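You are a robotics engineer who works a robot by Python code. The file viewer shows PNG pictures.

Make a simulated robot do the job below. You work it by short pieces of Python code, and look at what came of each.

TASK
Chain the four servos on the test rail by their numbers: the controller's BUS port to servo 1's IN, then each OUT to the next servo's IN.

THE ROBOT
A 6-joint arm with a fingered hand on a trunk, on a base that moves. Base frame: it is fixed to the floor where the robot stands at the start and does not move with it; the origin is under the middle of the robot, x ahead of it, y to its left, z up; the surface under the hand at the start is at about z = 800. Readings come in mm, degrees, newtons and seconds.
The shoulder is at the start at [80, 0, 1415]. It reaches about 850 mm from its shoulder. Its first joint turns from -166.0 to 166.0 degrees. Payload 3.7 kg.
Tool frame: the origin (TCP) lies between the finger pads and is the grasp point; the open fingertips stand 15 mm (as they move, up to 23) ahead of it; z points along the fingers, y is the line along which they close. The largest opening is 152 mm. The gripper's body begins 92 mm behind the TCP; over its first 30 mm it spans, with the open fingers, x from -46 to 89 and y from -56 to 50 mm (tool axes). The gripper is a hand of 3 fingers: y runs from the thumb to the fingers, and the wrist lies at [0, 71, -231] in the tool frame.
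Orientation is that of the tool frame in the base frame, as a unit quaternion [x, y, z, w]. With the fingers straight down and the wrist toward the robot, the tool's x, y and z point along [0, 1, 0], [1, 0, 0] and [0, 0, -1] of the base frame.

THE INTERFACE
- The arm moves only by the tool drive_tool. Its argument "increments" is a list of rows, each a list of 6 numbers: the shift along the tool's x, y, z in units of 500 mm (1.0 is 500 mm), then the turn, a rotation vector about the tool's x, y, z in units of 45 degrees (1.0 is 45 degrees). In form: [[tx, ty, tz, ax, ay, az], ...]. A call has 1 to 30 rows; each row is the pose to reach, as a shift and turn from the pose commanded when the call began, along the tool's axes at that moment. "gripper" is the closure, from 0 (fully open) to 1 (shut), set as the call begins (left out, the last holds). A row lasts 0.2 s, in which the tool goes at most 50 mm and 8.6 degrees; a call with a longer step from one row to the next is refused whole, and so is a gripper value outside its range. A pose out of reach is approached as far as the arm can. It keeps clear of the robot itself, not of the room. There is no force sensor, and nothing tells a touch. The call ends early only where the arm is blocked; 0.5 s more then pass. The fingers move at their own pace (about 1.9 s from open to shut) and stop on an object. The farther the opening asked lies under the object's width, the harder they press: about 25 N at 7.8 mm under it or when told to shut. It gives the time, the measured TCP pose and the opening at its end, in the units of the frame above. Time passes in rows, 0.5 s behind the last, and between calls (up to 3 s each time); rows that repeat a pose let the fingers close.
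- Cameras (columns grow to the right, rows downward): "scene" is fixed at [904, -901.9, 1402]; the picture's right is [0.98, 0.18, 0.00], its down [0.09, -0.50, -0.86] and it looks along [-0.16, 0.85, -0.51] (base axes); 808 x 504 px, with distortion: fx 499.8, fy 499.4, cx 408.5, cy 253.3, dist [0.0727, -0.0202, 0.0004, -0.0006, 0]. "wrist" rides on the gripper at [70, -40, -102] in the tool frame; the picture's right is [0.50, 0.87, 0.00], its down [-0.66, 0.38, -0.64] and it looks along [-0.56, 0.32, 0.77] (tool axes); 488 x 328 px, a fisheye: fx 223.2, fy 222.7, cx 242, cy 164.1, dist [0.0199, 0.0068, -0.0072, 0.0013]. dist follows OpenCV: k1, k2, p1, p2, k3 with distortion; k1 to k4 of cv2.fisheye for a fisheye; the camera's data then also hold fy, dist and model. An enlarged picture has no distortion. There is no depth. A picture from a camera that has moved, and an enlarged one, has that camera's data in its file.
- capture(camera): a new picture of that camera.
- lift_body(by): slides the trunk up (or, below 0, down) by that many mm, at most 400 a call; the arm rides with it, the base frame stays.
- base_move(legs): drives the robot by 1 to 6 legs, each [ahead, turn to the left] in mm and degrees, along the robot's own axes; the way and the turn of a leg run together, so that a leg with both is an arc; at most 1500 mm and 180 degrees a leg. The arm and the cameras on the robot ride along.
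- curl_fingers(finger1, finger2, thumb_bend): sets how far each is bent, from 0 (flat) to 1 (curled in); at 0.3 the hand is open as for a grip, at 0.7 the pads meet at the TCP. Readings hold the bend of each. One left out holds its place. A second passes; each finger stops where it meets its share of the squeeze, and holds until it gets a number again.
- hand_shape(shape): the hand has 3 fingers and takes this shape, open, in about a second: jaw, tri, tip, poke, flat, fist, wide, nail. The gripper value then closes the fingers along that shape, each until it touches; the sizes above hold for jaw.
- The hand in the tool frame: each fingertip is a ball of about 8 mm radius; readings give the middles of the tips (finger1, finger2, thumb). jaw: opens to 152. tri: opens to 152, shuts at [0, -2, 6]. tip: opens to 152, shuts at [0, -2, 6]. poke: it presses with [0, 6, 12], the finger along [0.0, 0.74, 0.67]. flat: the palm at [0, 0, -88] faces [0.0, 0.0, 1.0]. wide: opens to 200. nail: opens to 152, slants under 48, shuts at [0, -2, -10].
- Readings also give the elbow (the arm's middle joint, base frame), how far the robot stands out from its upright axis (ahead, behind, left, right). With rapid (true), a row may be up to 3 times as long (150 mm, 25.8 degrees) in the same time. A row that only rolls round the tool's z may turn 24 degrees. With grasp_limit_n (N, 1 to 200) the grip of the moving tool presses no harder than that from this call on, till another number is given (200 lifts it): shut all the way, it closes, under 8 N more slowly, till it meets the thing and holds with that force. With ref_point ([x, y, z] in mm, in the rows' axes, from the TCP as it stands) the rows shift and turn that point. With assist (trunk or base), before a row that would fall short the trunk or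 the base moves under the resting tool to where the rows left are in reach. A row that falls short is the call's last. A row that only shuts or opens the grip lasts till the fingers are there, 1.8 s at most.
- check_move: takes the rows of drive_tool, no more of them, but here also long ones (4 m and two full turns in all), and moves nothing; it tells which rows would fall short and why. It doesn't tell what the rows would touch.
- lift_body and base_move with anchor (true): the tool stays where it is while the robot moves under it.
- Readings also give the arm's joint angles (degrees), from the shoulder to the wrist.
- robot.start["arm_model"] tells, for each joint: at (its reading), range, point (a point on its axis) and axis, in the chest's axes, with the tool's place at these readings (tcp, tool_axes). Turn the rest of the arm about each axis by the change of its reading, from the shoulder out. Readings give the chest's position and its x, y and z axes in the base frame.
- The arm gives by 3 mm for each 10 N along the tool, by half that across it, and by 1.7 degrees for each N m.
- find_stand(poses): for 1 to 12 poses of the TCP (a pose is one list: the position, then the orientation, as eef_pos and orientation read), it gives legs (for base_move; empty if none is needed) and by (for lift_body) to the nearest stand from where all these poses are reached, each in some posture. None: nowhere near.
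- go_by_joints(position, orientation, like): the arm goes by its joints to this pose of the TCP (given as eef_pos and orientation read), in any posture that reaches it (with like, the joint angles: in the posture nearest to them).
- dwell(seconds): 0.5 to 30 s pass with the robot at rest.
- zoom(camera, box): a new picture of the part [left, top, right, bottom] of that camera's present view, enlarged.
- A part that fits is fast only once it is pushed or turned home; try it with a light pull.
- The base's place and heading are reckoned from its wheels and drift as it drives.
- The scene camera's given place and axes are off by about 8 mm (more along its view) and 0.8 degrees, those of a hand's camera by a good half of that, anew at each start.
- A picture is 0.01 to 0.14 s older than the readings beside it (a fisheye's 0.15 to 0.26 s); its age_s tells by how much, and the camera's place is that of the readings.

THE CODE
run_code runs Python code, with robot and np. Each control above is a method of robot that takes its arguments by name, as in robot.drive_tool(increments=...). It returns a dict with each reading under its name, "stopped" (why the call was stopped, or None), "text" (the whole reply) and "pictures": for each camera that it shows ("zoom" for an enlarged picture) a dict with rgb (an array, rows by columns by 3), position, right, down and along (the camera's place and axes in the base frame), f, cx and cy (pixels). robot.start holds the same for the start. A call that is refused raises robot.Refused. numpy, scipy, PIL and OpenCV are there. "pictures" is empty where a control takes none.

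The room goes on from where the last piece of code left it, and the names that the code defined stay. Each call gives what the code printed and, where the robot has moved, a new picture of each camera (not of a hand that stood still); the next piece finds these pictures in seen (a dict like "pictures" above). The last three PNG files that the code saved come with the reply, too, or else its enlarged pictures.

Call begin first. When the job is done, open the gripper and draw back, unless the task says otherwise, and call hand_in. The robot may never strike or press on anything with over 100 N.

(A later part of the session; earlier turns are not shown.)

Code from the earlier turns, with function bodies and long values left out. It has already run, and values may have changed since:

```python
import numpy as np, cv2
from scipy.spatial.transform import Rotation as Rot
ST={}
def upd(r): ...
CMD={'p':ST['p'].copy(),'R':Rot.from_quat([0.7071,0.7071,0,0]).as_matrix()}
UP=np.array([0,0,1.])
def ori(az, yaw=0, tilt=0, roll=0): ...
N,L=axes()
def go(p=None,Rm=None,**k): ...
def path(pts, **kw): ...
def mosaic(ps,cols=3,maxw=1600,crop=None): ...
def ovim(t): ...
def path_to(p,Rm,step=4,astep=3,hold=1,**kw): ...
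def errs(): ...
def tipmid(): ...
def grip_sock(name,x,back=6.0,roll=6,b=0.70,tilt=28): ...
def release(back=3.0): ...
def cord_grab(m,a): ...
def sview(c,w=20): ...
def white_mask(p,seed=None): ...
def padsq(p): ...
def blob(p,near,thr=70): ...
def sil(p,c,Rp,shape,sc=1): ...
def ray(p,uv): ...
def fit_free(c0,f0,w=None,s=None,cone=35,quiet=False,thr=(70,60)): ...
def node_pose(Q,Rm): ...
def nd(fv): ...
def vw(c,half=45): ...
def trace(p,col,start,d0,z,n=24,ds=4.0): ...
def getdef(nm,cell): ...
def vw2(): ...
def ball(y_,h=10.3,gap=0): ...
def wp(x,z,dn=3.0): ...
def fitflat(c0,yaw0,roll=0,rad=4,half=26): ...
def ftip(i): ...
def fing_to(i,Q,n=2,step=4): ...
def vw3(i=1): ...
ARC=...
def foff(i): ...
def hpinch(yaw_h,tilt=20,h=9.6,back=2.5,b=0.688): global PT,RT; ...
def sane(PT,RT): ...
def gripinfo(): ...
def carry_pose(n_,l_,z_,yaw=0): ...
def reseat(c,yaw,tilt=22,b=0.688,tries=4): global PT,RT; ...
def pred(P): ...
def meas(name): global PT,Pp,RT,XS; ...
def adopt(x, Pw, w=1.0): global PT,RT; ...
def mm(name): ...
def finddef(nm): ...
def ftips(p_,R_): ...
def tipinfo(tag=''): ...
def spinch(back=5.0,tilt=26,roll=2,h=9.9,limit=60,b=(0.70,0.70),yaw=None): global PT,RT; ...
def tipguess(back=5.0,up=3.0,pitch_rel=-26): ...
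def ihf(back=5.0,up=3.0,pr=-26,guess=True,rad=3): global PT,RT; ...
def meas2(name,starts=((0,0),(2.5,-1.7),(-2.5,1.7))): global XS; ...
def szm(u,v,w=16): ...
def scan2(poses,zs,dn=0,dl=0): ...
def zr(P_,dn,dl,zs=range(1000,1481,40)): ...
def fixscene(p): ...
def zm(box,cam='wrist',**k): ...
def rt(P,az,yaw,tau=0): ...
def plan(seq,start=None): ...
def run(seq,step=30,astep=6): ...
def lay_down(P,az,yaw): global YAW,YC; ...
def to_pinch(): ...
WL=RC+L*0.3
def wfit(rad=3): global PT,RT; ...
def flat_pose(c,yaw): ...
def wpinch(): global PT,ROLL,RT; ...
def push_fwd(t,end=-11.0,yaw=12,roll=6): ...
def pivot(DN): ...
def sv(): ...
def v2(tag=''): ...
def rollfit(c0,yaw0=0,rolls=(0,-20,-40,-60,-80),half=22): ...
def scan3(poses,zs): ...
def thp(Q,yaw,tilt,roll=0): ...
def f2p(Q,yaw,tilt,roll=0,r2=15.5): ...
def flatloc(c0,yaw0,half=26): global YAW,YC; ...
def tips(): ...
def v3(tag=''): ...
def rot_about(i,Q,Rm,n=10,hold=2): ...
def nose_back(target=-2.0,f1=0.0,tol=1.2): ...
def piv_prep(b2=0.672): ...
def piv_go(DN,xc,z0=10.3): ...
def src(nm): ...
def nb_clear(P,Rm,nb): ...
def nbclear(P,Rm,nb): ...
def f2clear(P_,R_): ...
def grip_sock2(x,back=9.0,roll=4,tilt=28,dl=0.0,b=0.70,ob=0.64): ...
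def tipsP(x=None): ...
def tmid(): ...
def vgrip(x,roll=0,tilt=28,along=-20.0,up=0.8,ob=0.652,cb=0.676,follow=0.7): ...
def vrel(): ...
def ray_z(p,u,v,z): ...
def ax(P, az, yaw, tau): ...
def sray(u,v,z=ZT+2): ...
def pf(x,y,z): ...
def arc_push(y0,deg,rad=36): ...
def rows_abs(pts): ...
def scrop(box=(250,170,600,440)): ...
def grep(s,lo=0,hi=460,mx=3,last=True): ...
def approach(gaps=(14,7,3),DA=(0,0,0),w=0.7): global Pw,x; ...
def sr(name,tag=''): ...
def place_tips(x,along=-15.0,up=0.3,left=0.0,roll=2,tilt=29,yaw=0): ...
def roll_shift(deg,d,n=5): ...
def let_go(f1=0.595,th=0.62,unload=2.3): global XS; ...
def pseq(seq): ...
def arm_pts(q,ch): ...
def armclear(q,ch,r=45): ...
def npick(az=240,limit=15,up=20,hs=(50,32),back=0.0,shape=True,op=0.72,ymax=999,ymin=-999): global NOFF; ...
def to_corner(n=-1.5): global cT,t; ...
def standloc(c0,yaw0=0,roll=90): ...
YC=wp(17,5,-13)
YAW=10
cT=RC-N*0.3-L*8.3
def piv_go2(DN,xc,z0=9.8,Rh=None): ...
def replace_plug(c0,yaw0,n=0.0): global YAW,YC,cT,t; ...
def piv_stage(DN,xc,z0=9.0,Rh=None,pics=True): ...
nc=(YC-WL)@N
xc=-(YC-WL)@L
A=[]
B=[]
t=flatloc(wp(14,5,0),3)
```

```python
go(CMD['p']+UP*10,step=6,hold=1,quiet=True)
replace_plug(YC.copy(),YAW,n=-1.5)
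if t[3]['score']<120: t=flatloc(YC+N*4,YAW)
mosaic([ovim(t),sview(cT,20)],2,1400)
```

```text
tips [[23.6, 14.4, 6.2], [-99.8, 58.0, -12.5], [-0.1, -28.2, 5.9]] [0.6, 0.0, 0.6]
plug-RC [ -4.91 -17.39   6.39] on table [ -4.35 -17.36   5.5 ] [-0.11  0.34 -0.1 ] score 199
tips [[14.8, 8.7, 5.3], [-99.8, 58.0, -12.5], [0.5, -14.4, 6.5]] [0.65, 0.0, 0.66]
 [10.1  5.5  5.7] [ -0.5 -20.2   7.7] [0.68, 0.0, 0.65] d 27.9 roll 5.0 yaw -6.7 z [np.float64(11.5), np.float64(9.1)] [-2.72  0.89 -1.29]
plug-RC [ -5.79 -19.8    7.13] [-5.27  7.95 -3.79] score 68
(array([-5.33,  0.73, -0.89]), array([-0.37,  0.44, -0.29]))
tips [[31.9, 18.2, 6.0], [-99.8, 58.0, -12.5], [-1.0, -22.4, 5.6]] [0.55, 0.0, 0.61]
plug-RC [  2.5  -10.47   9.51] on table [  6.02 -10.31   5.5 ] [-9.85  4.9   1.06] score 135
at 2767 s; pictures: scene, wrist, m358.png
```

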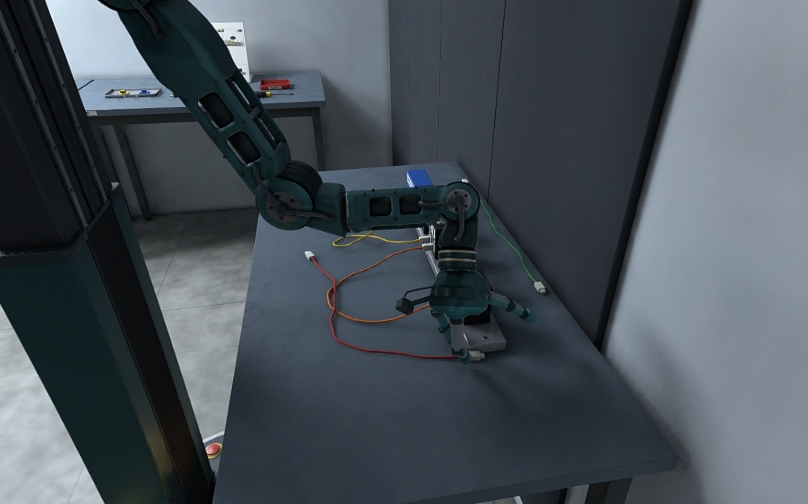

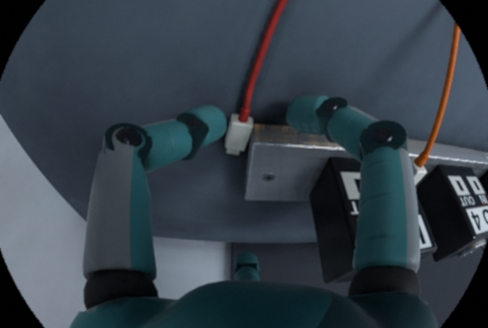

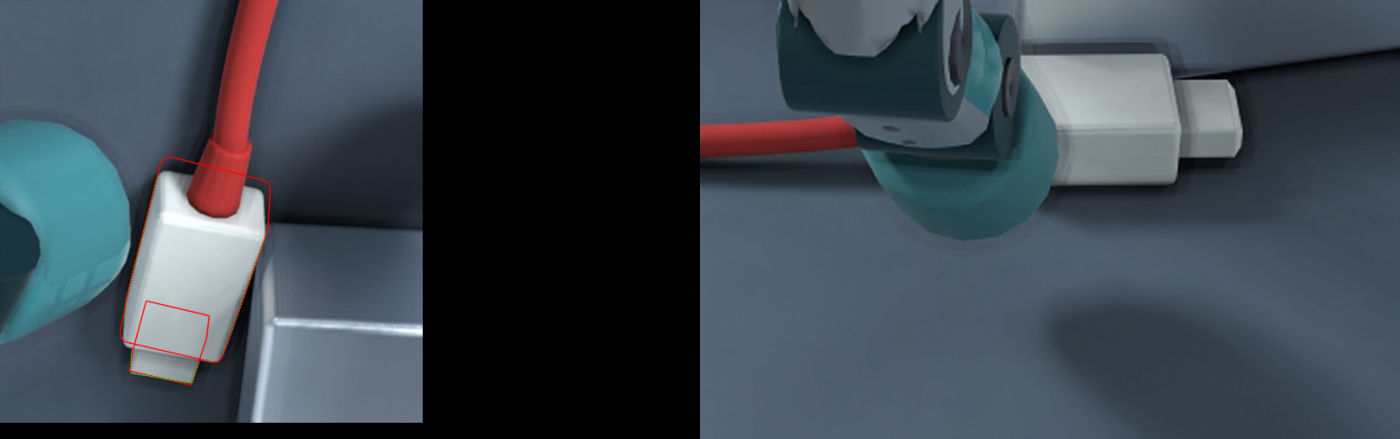

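```python
CMD['p']=CMD['p']+N*(-1.5)+L*1.4+UP*(-1.2)
go(CMD['p']+UP*14,step=6,hold=1,quiet=True);print(errs())
t=flatloc(wp(11,5,7),-10)
t=nose_back(target=0.0,f1=0.95,tol=1.5)
print(ST['r']['fingertips'],errs());mosaic([ovim(t),sview(cT,20)],2,1400)
```

```text
(array([0.04, 0.17, 0.91]), array([-0.27,  0.14, -0.17]))
plug-RC [ 5.96 -8.95  5.18] on table [ 5.7  -8.97  5.5 ] [-10.02  -0.88   0.39] score 159
plug-RC [ 5.83 -8.69  4.92] on table [ 5.48 -8.75  5.5 ] [-9.58  1.68 -1.83] score 182
finger at [-0.08  0.49  0.07] [-31.5, 18.2, 5.8]
plug-RC [ -0.12 -10.63   5.39] on table [ -0.2  -10.64   5.5 ] [-4.62 -0.01 -0.5 ] score 145
[[-17.9, -10.1, -36.8], [-31.5, 18.2, 5.8], [-0.1, -116.6, -15.1]] (array([-0.32,  0.82,  0.19]), array([-0.08, -0.  ,  0.24]))
at 2778 s; pictures: scene, wrist, m359.png
```

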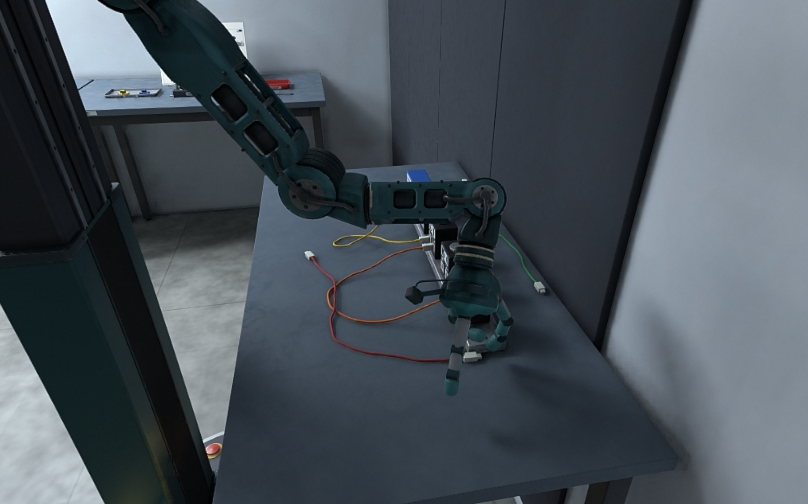

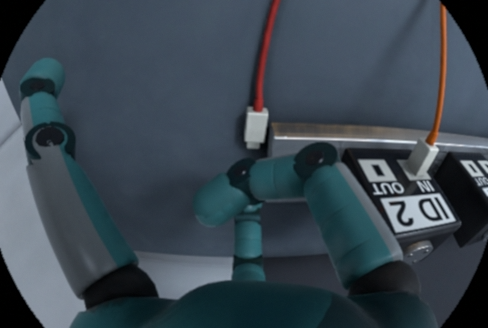

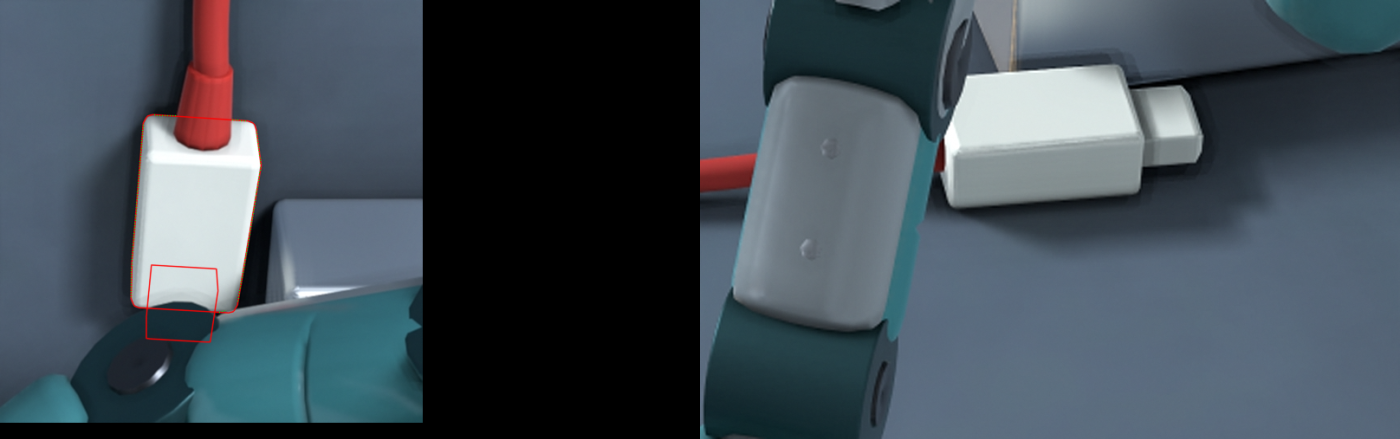

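```python
def piv_go3(DN,xc,z0=9.6,Rh=None,TT=None):
    Rh=ori(150,-12,-3) if Rh is None else Rh;TT=np.array(ST['r']['fingertips'][1]) if TT is None else TT;x0=xc+17.5;off=-Rh@TT
    go(wp(x0+4,26,DN)+off,Rh,step=6,hold=1,quiet=True);e1=ST['p']-CMD['p']
    path([(wp(x0+4,19,DN)+off,Rh),(wp(x0+4,13,DN)+off,Rh),(wp(x0+2.5,z0+0.7,DN)+off,Rh),(wp(x0,z0+0.4,DN)+off,Rh),(wp(x0,z0+0.4,DN)+off,Rh)]);tips();e2=ST['p']-CMD['p']
    off=off-(e1*0.2+e2*0.4)
    pre=[(x_,z0) for x_ in np.arange(x0-2,19.5,-2.5)]+[(17.8,z0)]
    arc=[(17.4,z0+1.6),(17.1,13.4),(16.7,15.4),(16.2,17.3),(15.5,19.0),(14.6,20.5),(13.5,21.7),(12.2,22.5),(10.9,22.8),(10.0,22.6)]
    path([(wp(x_,z_,DN)+off,Rh) for x_,z_ in pre+arc+[arc[-1]]*2])
    if errs()[0][1]<-4.0:
        print('JAM',errs()[0]);path_to(CMD['p']-L*12,CMD['R'],step=4,hold=1);return False
    upd(robot.dwell(seconds=0.5));return True
go(CMD['p']+UP*14,step=6,hold=1,quiet=True)
upd(robot.curl_fingers(finger1=0.5));upd(robot.dwell(seconds=1.0))
piv_prep(0.67);upd(robot.dwell(seconds=0.5));TT2=np.array(ST['r']['fingertips'][1]);print(ST['r']['fingertips'])
t=flatloc(YC,YAW)
nc=(YC-WL)@N;xc=-(YC-WL)@L
ok=piv_go3(nc+3.5,xc);A=[];B=[];v3('up')
t=standloc(wp(6,7,-2));mosaic(A+B+[ovim(t)[4:484,4:484]],3,1500)
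```

```text
[[31.9, 18.2, 6.2], [-11.8, 7.0, 7.2], [0.9, -35.4, 5.7]]
plug-RC [ -0.48 -10.86   5.56] on table [ -0.44 -10.86   5.5 ] [-4.69 -0.21 -0.35] score 205
tips (n,x,z) [[-21.7, -9.2, 12.1], [3.3, 28.2, 9.5], [-34.3, 51.4, 12.9]] [ 0.27  0.41 -0.51] [0.55, 0.67, 0.56]
up tips (n,x,z) [[-21.5, -28.4, 24.3], [4.1, 9.0, 22.1], [-34.0, 32.3, 25.1]] [ 0.48  1.3  -0.93] [0.55, 0.67, 0.56]
plug (n,x,z) [-0.4  6.6  8.2] [-0.3  96.72  0.45] score 91
at 2793 s; pictures: scene, wrist, m360.png
```

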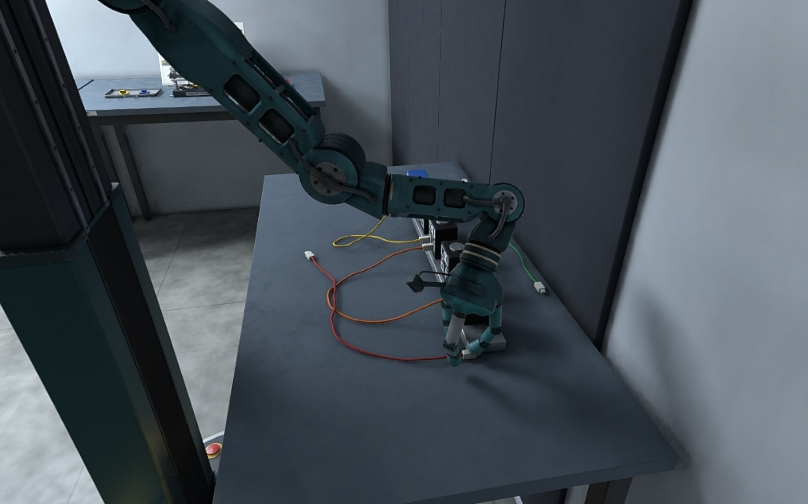

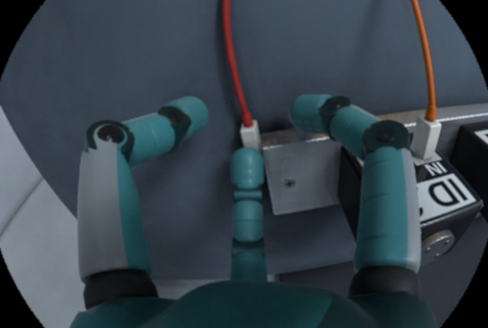

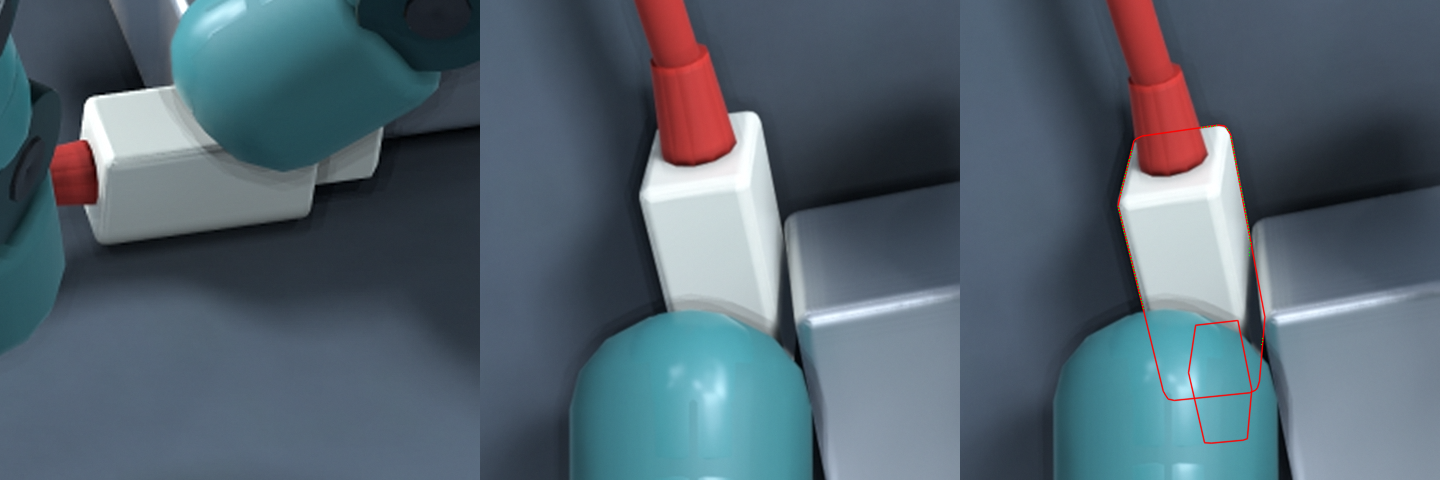

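```python
def tilt_about(TT,Q,Rm,n=10,hold=2,k=0.5):
    Q0=CMD['p']+CMD['R']@TT;R0=CMD['R'].copy();rv=Rot.from_matrix(Rm@R0.T).as_rotvec();Q=Q-(ST['p']-CMD['p'])*k;pts=[]
    for i in range(1,n+1):
        R_=Rot.from_rotvec(rv*i/n).as_matrix()@R0;pts.append((Q0+(Q-Q0)*i/n-R_@TT,R_))
    path(pts+[pts[-1]]*hold)
A=[];B=[]
upd(robot.curl_fingers(finger1=0.615,thumb_bend=0.63));upd(robot.dwell(seconds=0.5));tips()
tilt_about(TT2,wp(9,21.7,5.5),ori(150,-8,14),n=8);v3('half')
mosaic(A+B,2,1500)
```

```text
tips (n,x,z) [[-17.3, -17.7, 23.5], [4.0, 9.0, 22.1], [-24.1, 23.6, 24.1]] [ 0.38  1.33 -0.93] [0.61, 0.67, 0.63]
half tips (n,x,z) [[-17.4, -15.9, 16.7], [4.8, 9.2, 23.1], [-21.8, 25.8, 17.8]] [-0.88  0.35  0.37] [0.61, 0.67, 0.63]
at 2797 s; pictures: scene, wrist, m361.png
```

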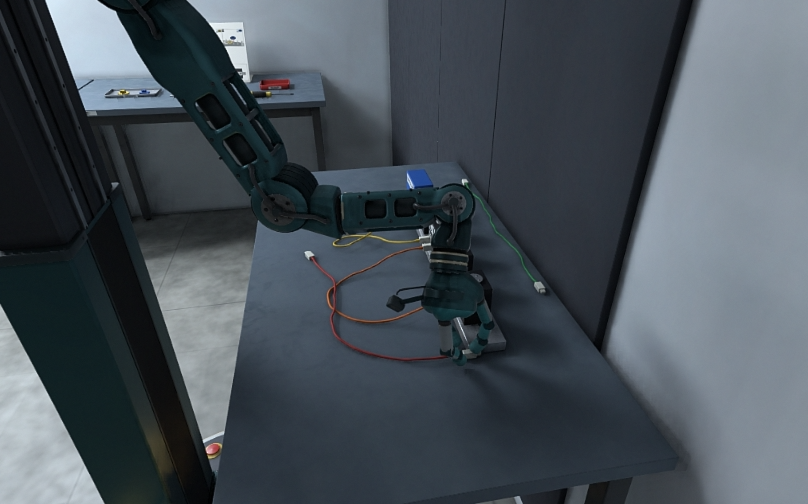

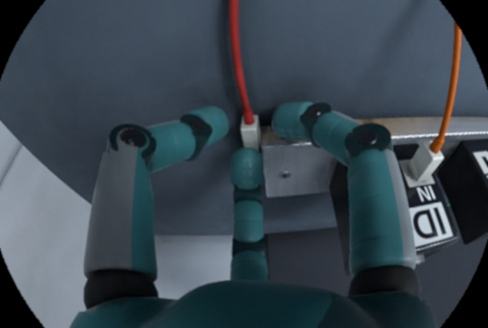

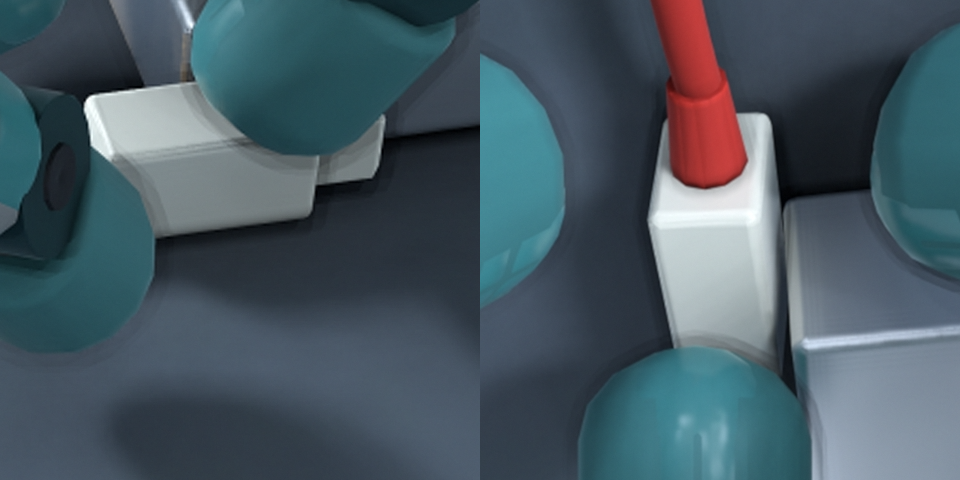

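```python
A=[];B=[]
tilt_about(TT2,wp(9,21.2,7.0),ori(150,-6,26),n=7);upd(robot.dwell(seconds=0.5));v3('tilted')
mosaic(A+B,2,1500)
```

```text
tilted tips (n,x,z) [[-14.1, -15.1, 9.7], [7.2, 8.9, 21.2], [-17.1, 26.7, 11.1]] [-0.47  0.07 -0.37] [0.61, 0.67, 0.63]
at 2799 s; pictures: scene, wrist, m362.png
```

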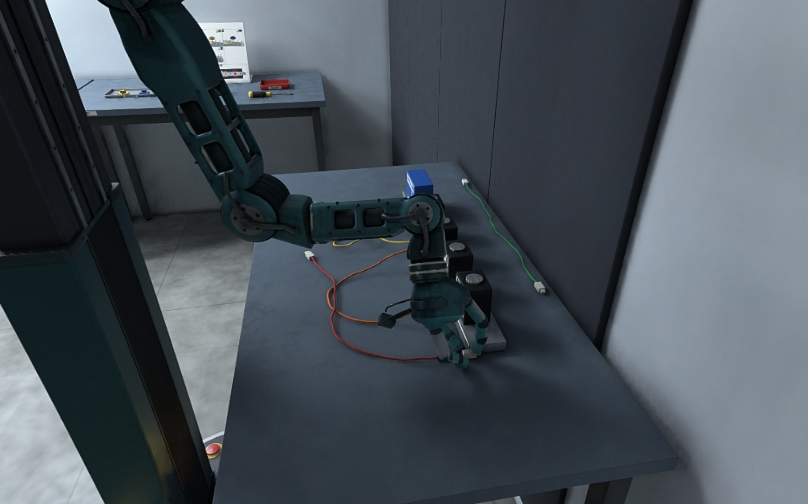

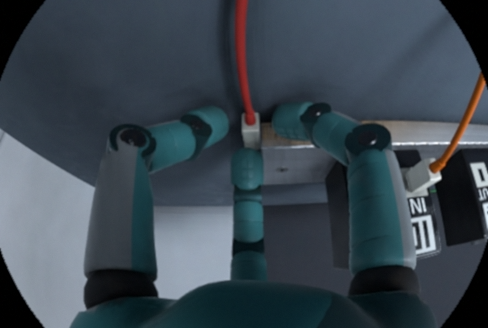

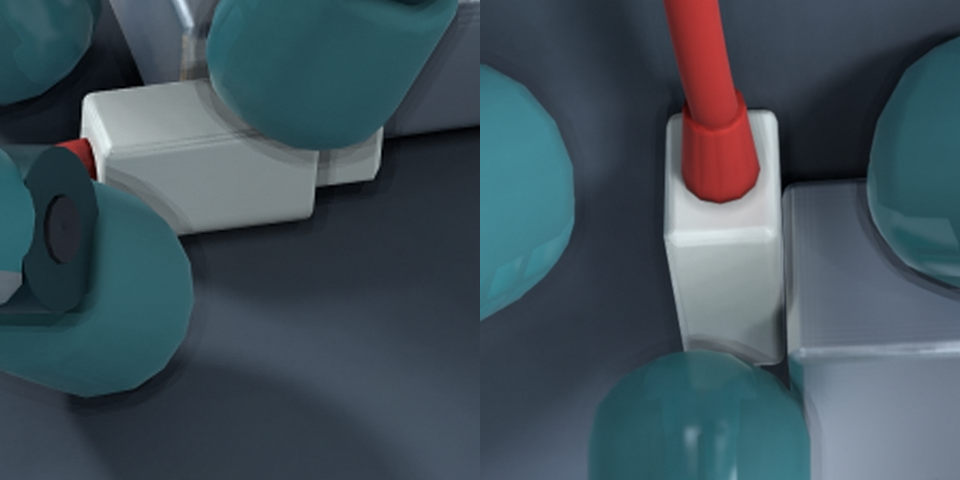

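```python
A=[];B=[]
tilt_about(TT2,wp(8.6,21.1,7.8),ori(150,-2,26),n=3,hold=1,grasp_limit_n=60) if False else tilt_about(TT2,wp(8.6,21.1,7.8),ori(150,-2,26),n=3,hold=1)
upd(robot.drive_tool(increments=[[0]*6],grasp_limit_n=60))
upd(robot.curl_fingers(thumb_bend=0.675));v3('chock')
upd(robot.curl_fingers(finger1=0.65));v3('f1')
mosaic(A+B,2,1500)
```

```text
chock tips (n,x,z) [[-14.5, -14.5, 10.3], [8.4, 8.0, 21.8], [-11.9, 19.4, 12.7]] [ 0.13  0.48 -0.04] [0.61, 0.67, 0.67]
f1 tips (n,x,z) [[-12.3, -7.4, 12.8], [8.4, 8.0, 21.7], [-11.9, 19.4, 12.6]] [ 0.13  0.48 -0.14] [0.65, 0.67, 0.67]
at 2803 s; pictures: scene, wrist, m363.png
```

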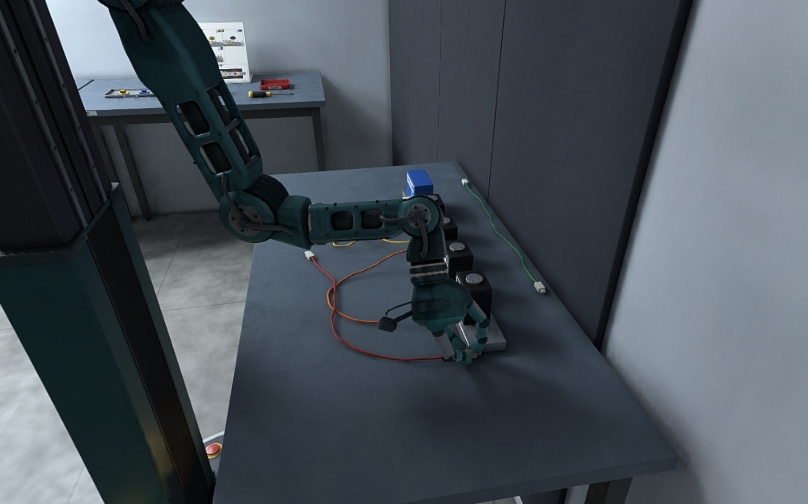

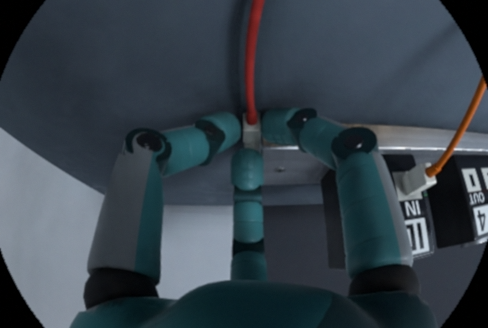

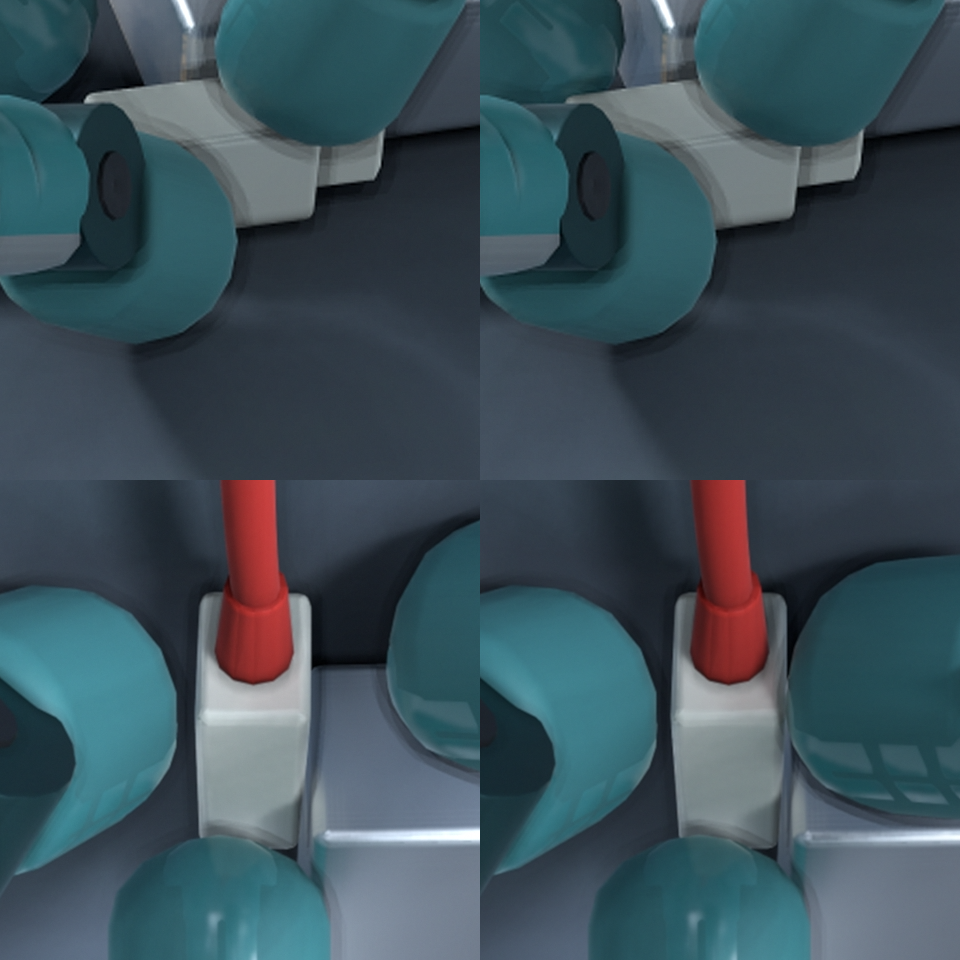

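```python
A=[];B=[]
tilt_about(TT2,wp(8.3,21.3,8.6),ori(150,-2,34),n=5,hold=2);v3('t34')
mosaic(A+B,2,1500)
```

```text
t34 tips (n,x,z) [[-10.5, -6.9, 10.1], [8.8, 8.4, 21.9], [-10.0, 20.0, 10.1]] [ 0.12 -0.05 -0.07] [0.65, 0.67, 0.67]
at 2804 s; pictures: scene, wrist, m364.png
```

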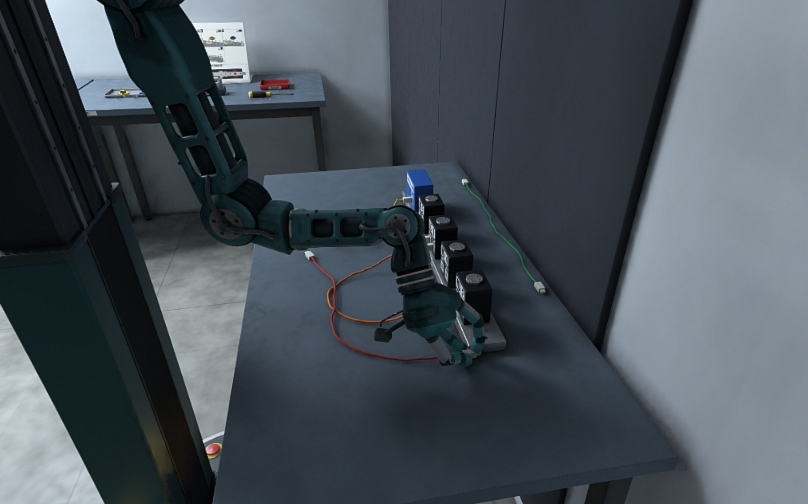

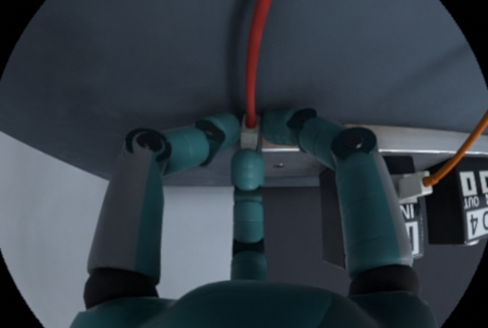

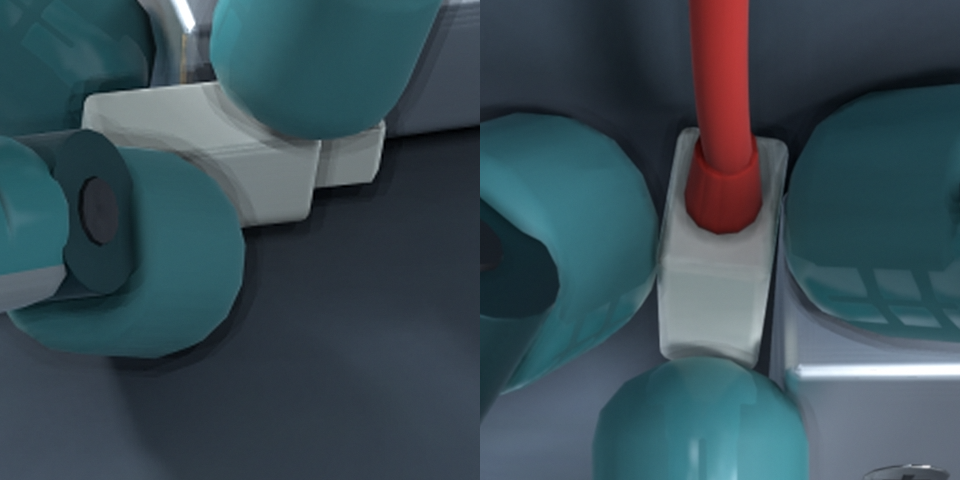

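```python
for nm in ['curl','ihf','carry_pose','approach','port_photo','sr','show','rock','roll_shift','let_go','place_tips','spinch','prep_pinch','standloc','v3','tipinfo','tips','st']:
    try:
        print('#####',nm); src(nm)
    except Exception as e: print(nm,e)
```

```text
##### curl
##### ihf
##### carry_pose
##### approach
##### port_photo
##### sr
##### show
##### rock
##### roll_shift
##### let_go
##### place_tips
##### spinch
##### prep_pinch
##### standloc
##### v3
##### tipinfo
##### tips
##### st
at 2804 s; pictures: none, as the robot has not moved
```

```python
for nm in ['curl','ihf','carry_pose','approach','port_photo','sr','show','rock','roll_shift','let_go','place_tips','spinch','prep_pinch','standloc','v3','tipinfo','tips','st']:
    try:
        print('#####',nm); print(src(nm))
    except Exception as e: print(nm,e)
```

```text
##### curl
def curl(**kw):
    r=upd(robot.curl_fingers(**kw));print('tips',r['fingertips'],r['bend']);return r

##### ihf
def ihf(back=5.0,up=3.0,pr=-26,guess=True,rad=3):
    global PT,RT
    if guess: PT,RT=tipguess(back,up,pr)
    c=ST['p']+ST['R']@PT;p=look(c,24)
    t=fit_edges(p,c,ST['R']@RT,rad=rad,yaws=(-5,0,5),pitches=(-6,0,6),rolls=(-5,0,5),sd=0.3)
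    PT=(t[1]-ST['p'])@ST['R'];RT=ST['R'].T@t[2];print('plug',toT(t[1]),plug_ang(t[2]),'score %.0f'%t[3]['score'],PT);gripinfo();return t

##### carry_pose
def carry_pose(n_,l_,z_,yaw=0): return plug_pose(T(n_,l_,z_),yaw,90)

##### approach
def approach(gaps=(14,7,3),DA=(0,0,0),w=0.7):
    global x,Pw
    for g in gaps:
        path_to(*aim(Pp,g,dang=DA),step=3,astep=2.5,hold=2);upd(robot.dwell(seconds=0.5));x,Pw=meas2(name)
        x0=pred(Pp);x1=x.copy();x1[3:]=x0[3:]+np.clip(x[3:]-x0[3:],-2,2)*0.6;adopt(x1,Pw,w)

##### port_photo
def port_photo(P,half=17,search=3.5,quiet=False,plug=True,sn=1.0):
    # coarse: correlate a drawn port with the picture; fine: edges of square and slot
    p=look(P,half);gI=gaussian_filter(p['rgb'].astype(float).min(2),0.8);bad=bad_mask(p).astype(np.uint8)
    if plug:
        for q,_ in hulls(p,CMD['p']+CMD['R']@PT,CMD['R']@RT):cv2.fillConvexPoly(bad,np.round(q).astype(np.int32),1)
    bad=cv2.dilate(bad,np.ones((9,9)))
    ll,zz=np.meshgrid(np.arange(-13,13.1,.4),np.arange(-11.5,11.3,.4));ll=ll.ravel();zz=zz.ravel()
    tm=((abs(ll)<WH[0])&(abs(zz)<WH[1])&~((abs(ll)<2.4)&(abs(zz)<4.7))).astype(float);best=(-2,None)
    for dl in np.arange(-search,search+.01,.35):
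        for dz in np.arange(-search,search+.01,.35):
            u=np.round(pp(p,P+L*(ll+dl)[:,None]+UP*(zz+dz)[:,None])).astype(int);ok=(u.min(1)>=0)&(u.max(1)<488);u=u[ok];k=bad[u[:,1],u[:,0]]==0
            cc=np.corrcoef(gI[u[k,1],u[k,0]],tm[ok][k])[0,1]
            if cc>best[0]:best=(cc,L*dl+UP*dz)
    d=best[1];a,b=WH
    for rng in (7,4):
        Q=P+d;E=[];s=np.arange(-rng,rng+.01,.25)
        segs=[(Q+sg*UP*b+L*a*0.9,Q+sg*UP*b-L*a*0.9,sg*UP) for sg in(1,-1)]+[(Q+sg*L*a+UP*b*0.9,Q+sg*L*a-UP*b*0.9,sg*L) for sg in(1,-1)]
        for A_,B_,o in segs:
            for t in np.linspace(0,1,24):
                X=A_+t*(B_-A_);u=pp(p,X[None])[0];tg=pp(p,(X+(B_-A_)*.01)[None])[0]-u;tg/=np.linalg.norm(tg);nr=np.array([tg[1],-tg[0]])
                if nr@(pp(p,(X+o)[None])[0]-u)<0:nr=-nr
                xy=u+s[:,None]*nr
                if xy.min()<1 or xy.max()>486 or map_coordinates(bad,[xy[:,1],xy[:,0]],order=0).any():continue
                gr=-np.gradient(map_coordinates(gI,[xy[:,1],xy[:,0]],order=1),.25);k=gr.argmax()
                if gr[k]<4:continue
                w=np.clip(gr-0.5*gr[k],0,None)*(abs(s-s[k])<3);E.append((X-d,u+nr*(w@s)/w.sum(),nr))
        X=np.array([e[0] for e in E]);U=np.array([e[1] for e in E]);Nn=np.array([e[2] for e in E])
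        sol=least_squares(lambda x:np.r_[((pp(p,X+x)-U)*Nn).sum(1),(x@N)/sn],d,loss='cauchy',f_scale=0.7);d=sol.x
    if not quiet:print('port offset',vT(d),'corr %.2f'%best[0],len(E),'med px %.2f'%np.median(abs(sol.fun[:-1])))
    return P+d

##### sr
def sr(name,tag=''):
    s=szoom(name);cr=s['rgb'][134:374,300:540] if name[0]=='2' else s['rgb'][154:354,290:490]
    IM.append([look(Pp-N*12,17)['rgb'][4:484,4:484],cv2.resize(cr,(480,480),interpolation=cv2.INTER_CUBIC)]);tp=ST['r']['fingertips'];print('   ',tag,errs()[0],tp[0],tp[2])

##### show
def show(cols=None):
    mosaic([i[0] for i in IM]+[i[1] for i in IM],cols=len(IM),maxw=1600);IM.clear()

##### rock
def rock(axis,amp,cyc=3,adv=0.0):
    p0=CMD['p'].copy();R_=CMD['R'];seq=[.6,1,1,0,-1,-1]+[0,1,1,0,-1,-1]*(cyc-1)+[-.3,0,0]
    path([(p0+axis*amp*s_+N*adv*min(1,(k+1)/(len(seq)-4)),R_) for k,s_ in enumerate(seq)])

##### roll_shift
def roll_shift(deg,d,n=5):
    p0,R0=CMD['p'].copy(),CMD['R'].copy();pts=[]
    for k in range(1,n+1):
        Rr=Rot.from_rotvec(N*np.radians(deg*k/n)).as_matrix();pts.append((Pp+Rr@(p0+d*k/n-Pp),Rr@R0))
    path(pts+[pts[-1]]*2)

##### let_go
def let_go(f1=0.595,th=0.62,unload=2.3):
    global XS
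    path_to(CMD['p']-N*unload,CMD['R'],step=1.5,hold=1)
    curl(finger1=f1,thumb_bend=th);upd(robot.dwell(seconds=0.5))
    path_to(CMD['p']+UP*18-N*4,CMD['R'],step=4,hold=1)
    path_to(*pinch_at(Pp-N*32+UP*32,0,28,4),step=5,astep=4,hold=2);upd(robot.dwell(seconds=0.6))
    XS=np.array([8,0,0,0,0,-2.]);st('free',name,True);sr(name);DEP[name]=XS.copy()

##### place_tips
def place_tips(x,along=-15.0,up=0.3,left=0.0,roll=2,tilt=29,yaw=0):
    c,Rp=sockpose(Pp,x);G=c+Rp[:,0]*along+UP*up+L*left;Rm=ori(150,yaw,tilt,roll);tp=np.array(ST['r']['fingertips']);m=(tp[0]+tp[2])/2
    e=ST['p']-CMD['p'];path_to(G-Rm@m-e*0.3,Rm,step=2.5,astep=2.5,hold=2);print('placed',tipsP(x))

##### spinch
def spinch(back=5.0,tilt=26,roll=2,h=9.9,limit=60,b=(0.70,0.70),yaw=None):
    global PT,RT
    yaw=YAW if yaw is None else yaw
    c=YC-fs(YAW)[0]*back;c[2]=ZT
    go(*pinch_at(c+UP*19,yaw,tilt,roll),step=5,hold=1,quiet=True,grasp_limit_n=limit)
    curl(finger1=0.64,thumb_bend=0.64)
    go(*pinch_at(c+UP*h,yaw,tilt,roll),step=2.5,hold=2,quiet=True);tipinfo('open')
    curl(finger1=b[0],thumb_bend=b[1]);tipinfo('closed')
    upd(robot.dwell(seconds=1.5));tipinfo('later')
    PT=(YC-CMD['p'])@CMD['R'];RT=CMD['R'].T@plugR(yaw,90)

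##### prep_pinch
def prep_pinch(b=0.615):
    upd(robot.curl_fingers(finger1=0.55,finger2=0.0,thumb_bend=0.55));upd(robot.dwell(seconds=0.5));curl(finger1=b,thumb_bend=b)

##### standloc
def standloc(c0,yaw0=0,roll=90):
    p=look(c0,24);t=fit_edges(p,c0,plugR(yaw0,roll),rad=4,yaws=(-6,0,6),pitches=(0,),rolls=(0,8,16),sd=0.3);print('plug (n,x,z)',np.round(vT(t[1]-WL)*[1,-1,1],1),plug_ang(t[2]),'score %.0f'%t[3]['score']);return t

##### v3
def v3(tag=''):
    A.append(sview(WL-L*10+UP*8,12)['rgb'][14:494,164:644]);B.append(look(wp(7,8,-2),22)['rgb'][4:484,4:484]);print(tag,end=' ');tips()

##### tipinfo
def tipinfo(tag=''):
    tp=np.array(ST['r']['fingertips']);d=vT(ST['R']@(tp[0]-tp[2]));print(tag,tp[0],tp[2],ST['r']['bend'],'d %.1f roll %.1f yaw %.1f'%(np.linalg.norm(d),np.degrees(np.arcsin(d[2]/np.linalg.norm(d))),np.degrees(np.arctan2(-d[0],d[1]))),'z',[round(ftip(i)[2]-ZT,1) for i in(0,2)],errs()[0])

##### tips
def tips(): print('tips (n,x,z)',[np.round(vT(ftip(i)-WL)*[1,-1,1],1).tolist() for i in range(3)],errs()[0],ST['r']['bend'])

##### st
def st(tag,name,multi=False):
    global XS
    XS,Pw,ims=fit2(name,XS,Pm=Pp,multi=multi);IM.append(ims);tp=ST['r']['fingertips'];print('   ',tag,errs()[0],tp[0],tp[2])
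at 2804 s; pictures: none, as the robot has not moved
```

```python
for nm in ['go','path','path_to','pinch_at','pinch_pose','tipguess','gripinfo','plug_pose','aim','meas2','adopt','look','sview','szoom','mosaic','tilt_about','piv_prep','piv_go3','nose_back','flatloc','ori','errs','nbclear','vgrip','grip_sock2','tipsP','sockpose','chest_to','sync','rows_abs','plug_ang','plugR','fs','roll_by']:
    try:
        print('#####',nm); print(src(nm))
    except Exception as e: print(nm,e)
A=[];B=[];v3('now');mosaic(A+B,cols=2,maxw=1200)
```

```text
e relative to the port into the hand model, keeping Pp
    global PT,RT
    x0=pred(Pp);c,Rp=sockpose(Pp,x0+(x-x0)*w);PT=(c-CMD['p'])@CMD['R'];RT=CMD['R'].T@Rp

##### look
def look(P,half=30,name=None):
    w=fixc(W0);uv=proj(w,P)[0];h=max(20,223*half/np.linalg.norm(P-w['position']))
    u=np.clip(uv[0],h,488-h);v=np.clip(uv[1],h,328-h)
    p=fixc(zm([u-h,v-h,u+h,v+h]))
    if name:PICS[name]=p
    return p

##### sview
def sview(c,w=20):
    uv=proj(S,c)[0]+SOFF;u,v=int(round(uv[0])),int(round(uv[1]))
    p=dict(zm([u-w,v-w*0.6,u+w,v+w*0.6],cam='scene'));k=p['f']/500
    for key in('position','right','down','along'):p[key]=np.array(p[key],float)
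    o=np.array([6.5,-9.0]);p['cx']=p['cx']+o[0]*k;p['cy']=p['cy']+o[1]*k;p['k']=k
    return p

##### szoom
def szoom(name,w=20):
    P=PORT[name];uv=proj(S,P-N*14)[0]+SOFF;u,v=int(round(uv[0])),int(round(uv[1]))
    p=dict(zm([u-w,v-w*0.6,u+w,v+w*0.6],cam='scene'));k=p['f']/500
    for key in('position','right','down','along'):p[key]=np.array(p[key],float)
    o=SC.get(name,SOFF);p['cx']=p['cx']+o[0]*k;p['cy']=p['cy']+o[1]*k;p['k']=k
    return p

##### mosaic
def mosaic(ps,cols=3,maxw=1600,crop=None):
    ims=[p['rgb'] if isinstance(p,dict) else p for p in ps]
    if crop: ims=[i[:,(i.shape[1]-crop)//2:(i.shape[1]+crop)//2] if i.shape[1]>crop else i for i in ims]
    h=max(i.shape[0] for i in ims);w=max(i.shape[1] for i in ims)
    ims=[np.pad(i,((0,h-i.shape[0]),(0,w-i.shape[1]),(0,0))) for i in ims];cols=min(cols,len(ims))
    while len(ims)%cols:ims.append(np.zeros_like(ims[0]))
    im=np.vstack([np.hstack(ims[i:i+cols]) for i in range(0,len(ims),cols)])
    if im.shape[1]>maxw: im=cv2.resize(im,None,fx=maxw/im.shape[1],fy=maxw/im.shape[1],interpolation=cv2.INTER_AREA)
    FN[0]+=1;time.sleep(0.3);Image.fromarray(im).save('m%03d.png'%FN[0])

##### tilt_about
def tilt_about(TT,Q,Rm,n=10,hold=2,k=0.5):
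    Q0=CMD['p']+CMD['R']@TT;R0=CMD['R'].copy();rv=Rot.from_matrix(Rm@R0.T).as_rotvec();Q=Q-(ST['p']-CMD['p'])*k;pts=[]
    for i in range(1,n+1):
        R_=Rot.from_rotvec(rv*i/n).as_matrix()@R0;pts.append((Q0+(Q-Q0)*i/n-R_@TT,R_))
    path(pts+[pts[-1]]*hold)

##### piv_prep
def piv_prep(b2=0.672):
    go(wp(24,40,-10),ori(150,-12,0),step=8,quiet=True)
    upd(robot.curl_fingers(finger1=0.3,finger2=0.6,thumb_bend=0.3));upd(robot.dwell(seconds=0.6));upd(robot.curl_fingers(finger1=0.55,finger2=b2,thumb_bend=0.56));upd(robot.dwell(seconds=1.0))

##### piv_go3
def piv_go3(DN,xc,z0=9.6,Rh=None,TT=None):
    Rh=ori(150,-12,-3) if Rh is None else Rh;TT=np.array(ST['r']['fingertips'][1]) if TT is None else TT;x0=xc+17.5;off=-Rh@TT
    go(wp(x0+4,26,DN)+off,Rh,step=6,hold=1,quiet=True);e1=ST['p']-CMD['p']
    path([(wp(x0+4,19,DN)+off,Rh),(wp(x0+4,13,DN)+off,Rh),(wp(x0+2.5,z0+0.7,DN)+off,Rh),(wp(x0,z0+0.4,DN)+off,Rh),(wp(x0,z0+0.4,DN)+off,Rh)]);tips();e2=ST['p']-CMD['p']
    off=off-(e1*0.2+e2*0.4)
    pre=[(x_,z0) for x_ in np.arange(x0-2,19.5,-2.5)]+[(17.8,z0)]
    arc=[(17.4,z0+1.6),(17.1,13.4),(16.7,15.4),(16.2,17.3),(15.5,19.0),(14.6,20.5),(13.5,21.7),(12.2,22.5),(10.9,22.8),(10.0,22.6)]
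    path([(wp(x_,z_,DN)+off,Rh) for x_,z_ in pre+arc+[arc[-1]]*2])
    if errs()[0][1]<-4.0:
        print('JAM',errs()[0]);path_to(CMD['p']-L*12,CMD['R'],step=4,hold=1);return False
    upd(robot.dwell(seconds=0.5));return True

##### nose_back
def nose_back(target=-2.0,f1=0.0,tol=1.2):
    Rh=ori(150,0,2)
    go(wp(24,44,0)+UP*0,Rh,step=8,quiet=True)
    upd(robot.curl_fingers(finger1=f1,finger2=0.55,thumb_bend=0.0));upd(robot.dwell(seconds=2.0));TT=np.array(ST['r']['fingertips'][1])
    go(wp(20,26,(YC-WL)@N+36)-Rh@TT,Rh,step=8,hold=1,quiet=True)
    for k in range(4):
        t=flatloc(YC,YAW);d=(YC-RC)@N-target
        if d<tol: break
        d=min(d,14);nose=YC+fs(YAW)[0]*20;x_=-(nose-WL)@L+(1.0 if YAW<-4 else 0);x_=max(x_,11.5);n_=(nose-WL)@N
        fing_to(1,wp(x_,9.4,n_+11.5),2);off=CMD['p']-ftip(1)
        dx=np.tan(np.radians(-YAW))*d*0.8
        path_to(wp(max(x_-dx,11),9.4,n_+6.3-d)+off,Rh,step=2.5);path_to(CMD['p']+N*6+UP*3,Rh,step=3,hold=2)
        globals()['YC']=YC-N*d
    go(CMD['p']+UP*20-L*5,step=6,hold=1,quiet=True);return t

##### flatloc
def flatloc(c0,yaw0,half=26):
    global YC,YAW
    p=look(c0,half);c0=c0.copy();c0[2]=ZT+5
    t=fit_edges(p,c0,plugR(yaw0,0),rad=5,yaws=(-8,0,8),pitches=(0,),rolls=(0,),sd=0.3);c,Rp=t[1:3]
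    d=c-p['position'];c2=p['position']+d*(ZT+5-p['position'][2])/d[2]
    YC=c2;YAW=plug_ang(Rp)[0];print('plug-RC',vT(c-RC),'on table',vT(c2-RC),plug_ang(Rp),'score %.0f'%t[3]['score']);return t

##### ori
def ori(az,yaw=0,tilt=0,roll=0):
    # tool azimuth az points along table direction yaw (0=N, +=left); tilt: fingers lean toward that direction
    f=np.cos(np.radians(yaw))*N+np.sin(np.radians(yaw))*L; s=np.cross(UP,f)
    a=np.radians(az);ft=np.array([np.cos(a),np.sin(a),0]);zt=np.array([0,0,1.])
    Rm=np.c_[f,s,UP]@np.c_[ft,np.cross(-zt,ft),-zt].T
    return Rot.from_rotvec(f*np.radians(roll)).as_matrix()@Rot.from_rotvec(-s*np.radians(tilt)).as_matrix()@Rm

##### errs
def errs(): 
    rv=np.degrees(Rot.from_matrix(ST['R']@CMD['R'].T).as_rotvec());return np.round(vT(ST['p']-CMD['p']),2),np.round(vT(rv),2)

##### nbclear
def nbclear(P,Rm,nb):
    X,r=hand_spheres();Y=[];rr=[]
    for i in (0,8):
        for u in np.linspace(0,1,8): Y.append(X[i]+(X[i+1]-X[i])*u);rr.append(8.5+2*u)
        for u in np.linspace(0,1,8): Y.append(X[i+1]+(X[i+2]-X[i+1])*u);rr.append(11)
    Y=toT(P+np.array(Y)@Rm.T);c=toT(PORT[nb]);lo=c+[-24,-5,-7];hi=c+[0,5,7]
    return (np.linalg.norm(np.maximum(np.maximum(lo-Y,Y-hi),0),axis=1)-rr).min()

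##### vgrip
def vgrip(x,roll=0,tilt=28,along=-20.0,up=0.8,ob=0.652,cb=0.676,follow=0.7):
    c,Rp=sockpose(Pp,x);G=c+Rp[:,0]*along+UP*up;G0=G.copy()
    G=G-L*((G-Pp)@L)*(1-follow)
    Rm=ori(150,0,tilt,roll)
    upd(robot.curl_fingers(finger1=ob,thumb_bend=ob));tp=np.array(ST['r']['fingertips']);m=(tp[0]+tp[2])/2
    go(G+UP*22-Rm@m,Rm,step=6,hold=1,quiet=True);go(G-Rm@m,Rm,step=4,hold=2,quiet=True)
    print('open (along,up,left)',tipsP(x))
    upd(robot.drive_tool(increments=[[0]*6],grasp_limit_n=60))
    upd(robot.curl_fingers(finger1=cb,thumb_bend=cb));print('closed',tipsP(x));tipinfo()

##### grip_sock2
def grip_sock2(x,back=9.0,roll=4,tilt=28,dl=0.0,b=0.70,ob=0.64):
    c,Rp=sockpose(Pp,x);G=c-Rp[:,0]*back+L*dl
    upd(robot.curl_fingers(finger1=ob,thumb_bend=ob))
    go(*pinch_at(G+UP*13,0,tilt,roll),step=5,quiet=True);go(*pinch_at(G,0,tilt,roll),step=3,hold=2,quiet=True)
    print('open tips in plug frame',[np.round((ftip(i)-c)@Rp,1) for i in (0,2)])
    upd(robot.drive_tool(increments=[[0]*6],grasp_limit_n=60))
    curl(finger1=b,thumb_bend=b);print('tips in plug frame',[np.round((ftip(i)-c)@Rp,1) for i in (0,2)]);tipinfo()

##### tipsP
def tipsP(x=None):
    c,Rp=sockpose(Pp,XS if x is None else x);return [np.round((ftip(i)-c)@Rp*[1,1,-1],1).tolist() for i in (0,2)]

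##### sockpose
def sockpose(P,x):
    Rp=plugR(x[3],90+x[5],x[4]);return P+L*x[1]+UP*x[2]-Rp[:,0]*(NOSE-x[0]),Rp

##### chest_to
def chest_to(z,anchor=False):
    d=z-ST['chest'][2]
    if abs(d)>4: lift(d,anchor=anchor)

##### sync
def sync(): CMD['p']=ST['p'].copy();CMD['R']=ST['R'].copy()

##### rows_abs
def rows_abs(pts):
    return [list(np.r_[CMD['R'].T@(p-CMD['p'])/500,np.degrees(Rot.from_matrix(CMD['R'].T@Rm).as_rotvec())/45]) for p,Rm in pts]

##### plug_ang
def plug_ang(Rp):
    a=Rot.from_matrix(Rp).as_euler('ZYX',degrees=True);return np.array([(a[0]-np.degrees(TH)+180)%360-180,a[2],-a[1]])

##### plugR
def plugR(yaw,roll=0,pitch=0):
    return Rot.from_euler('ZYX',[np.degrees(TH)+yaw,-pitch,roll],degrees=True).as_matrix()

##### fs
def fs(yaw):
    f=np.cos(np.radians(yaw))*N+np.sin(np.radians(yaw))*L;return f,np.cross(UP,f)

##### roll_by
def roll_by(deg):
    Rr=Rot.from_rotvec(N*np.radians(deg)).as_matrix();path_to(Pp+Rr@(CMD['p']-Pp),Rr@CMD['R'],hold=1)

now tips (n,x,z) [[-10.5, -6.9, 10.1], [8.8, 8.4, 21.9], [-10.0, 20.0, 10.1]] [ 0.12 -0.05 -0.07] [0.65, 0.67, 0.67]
at 2804 s; pictures: m365.png
```

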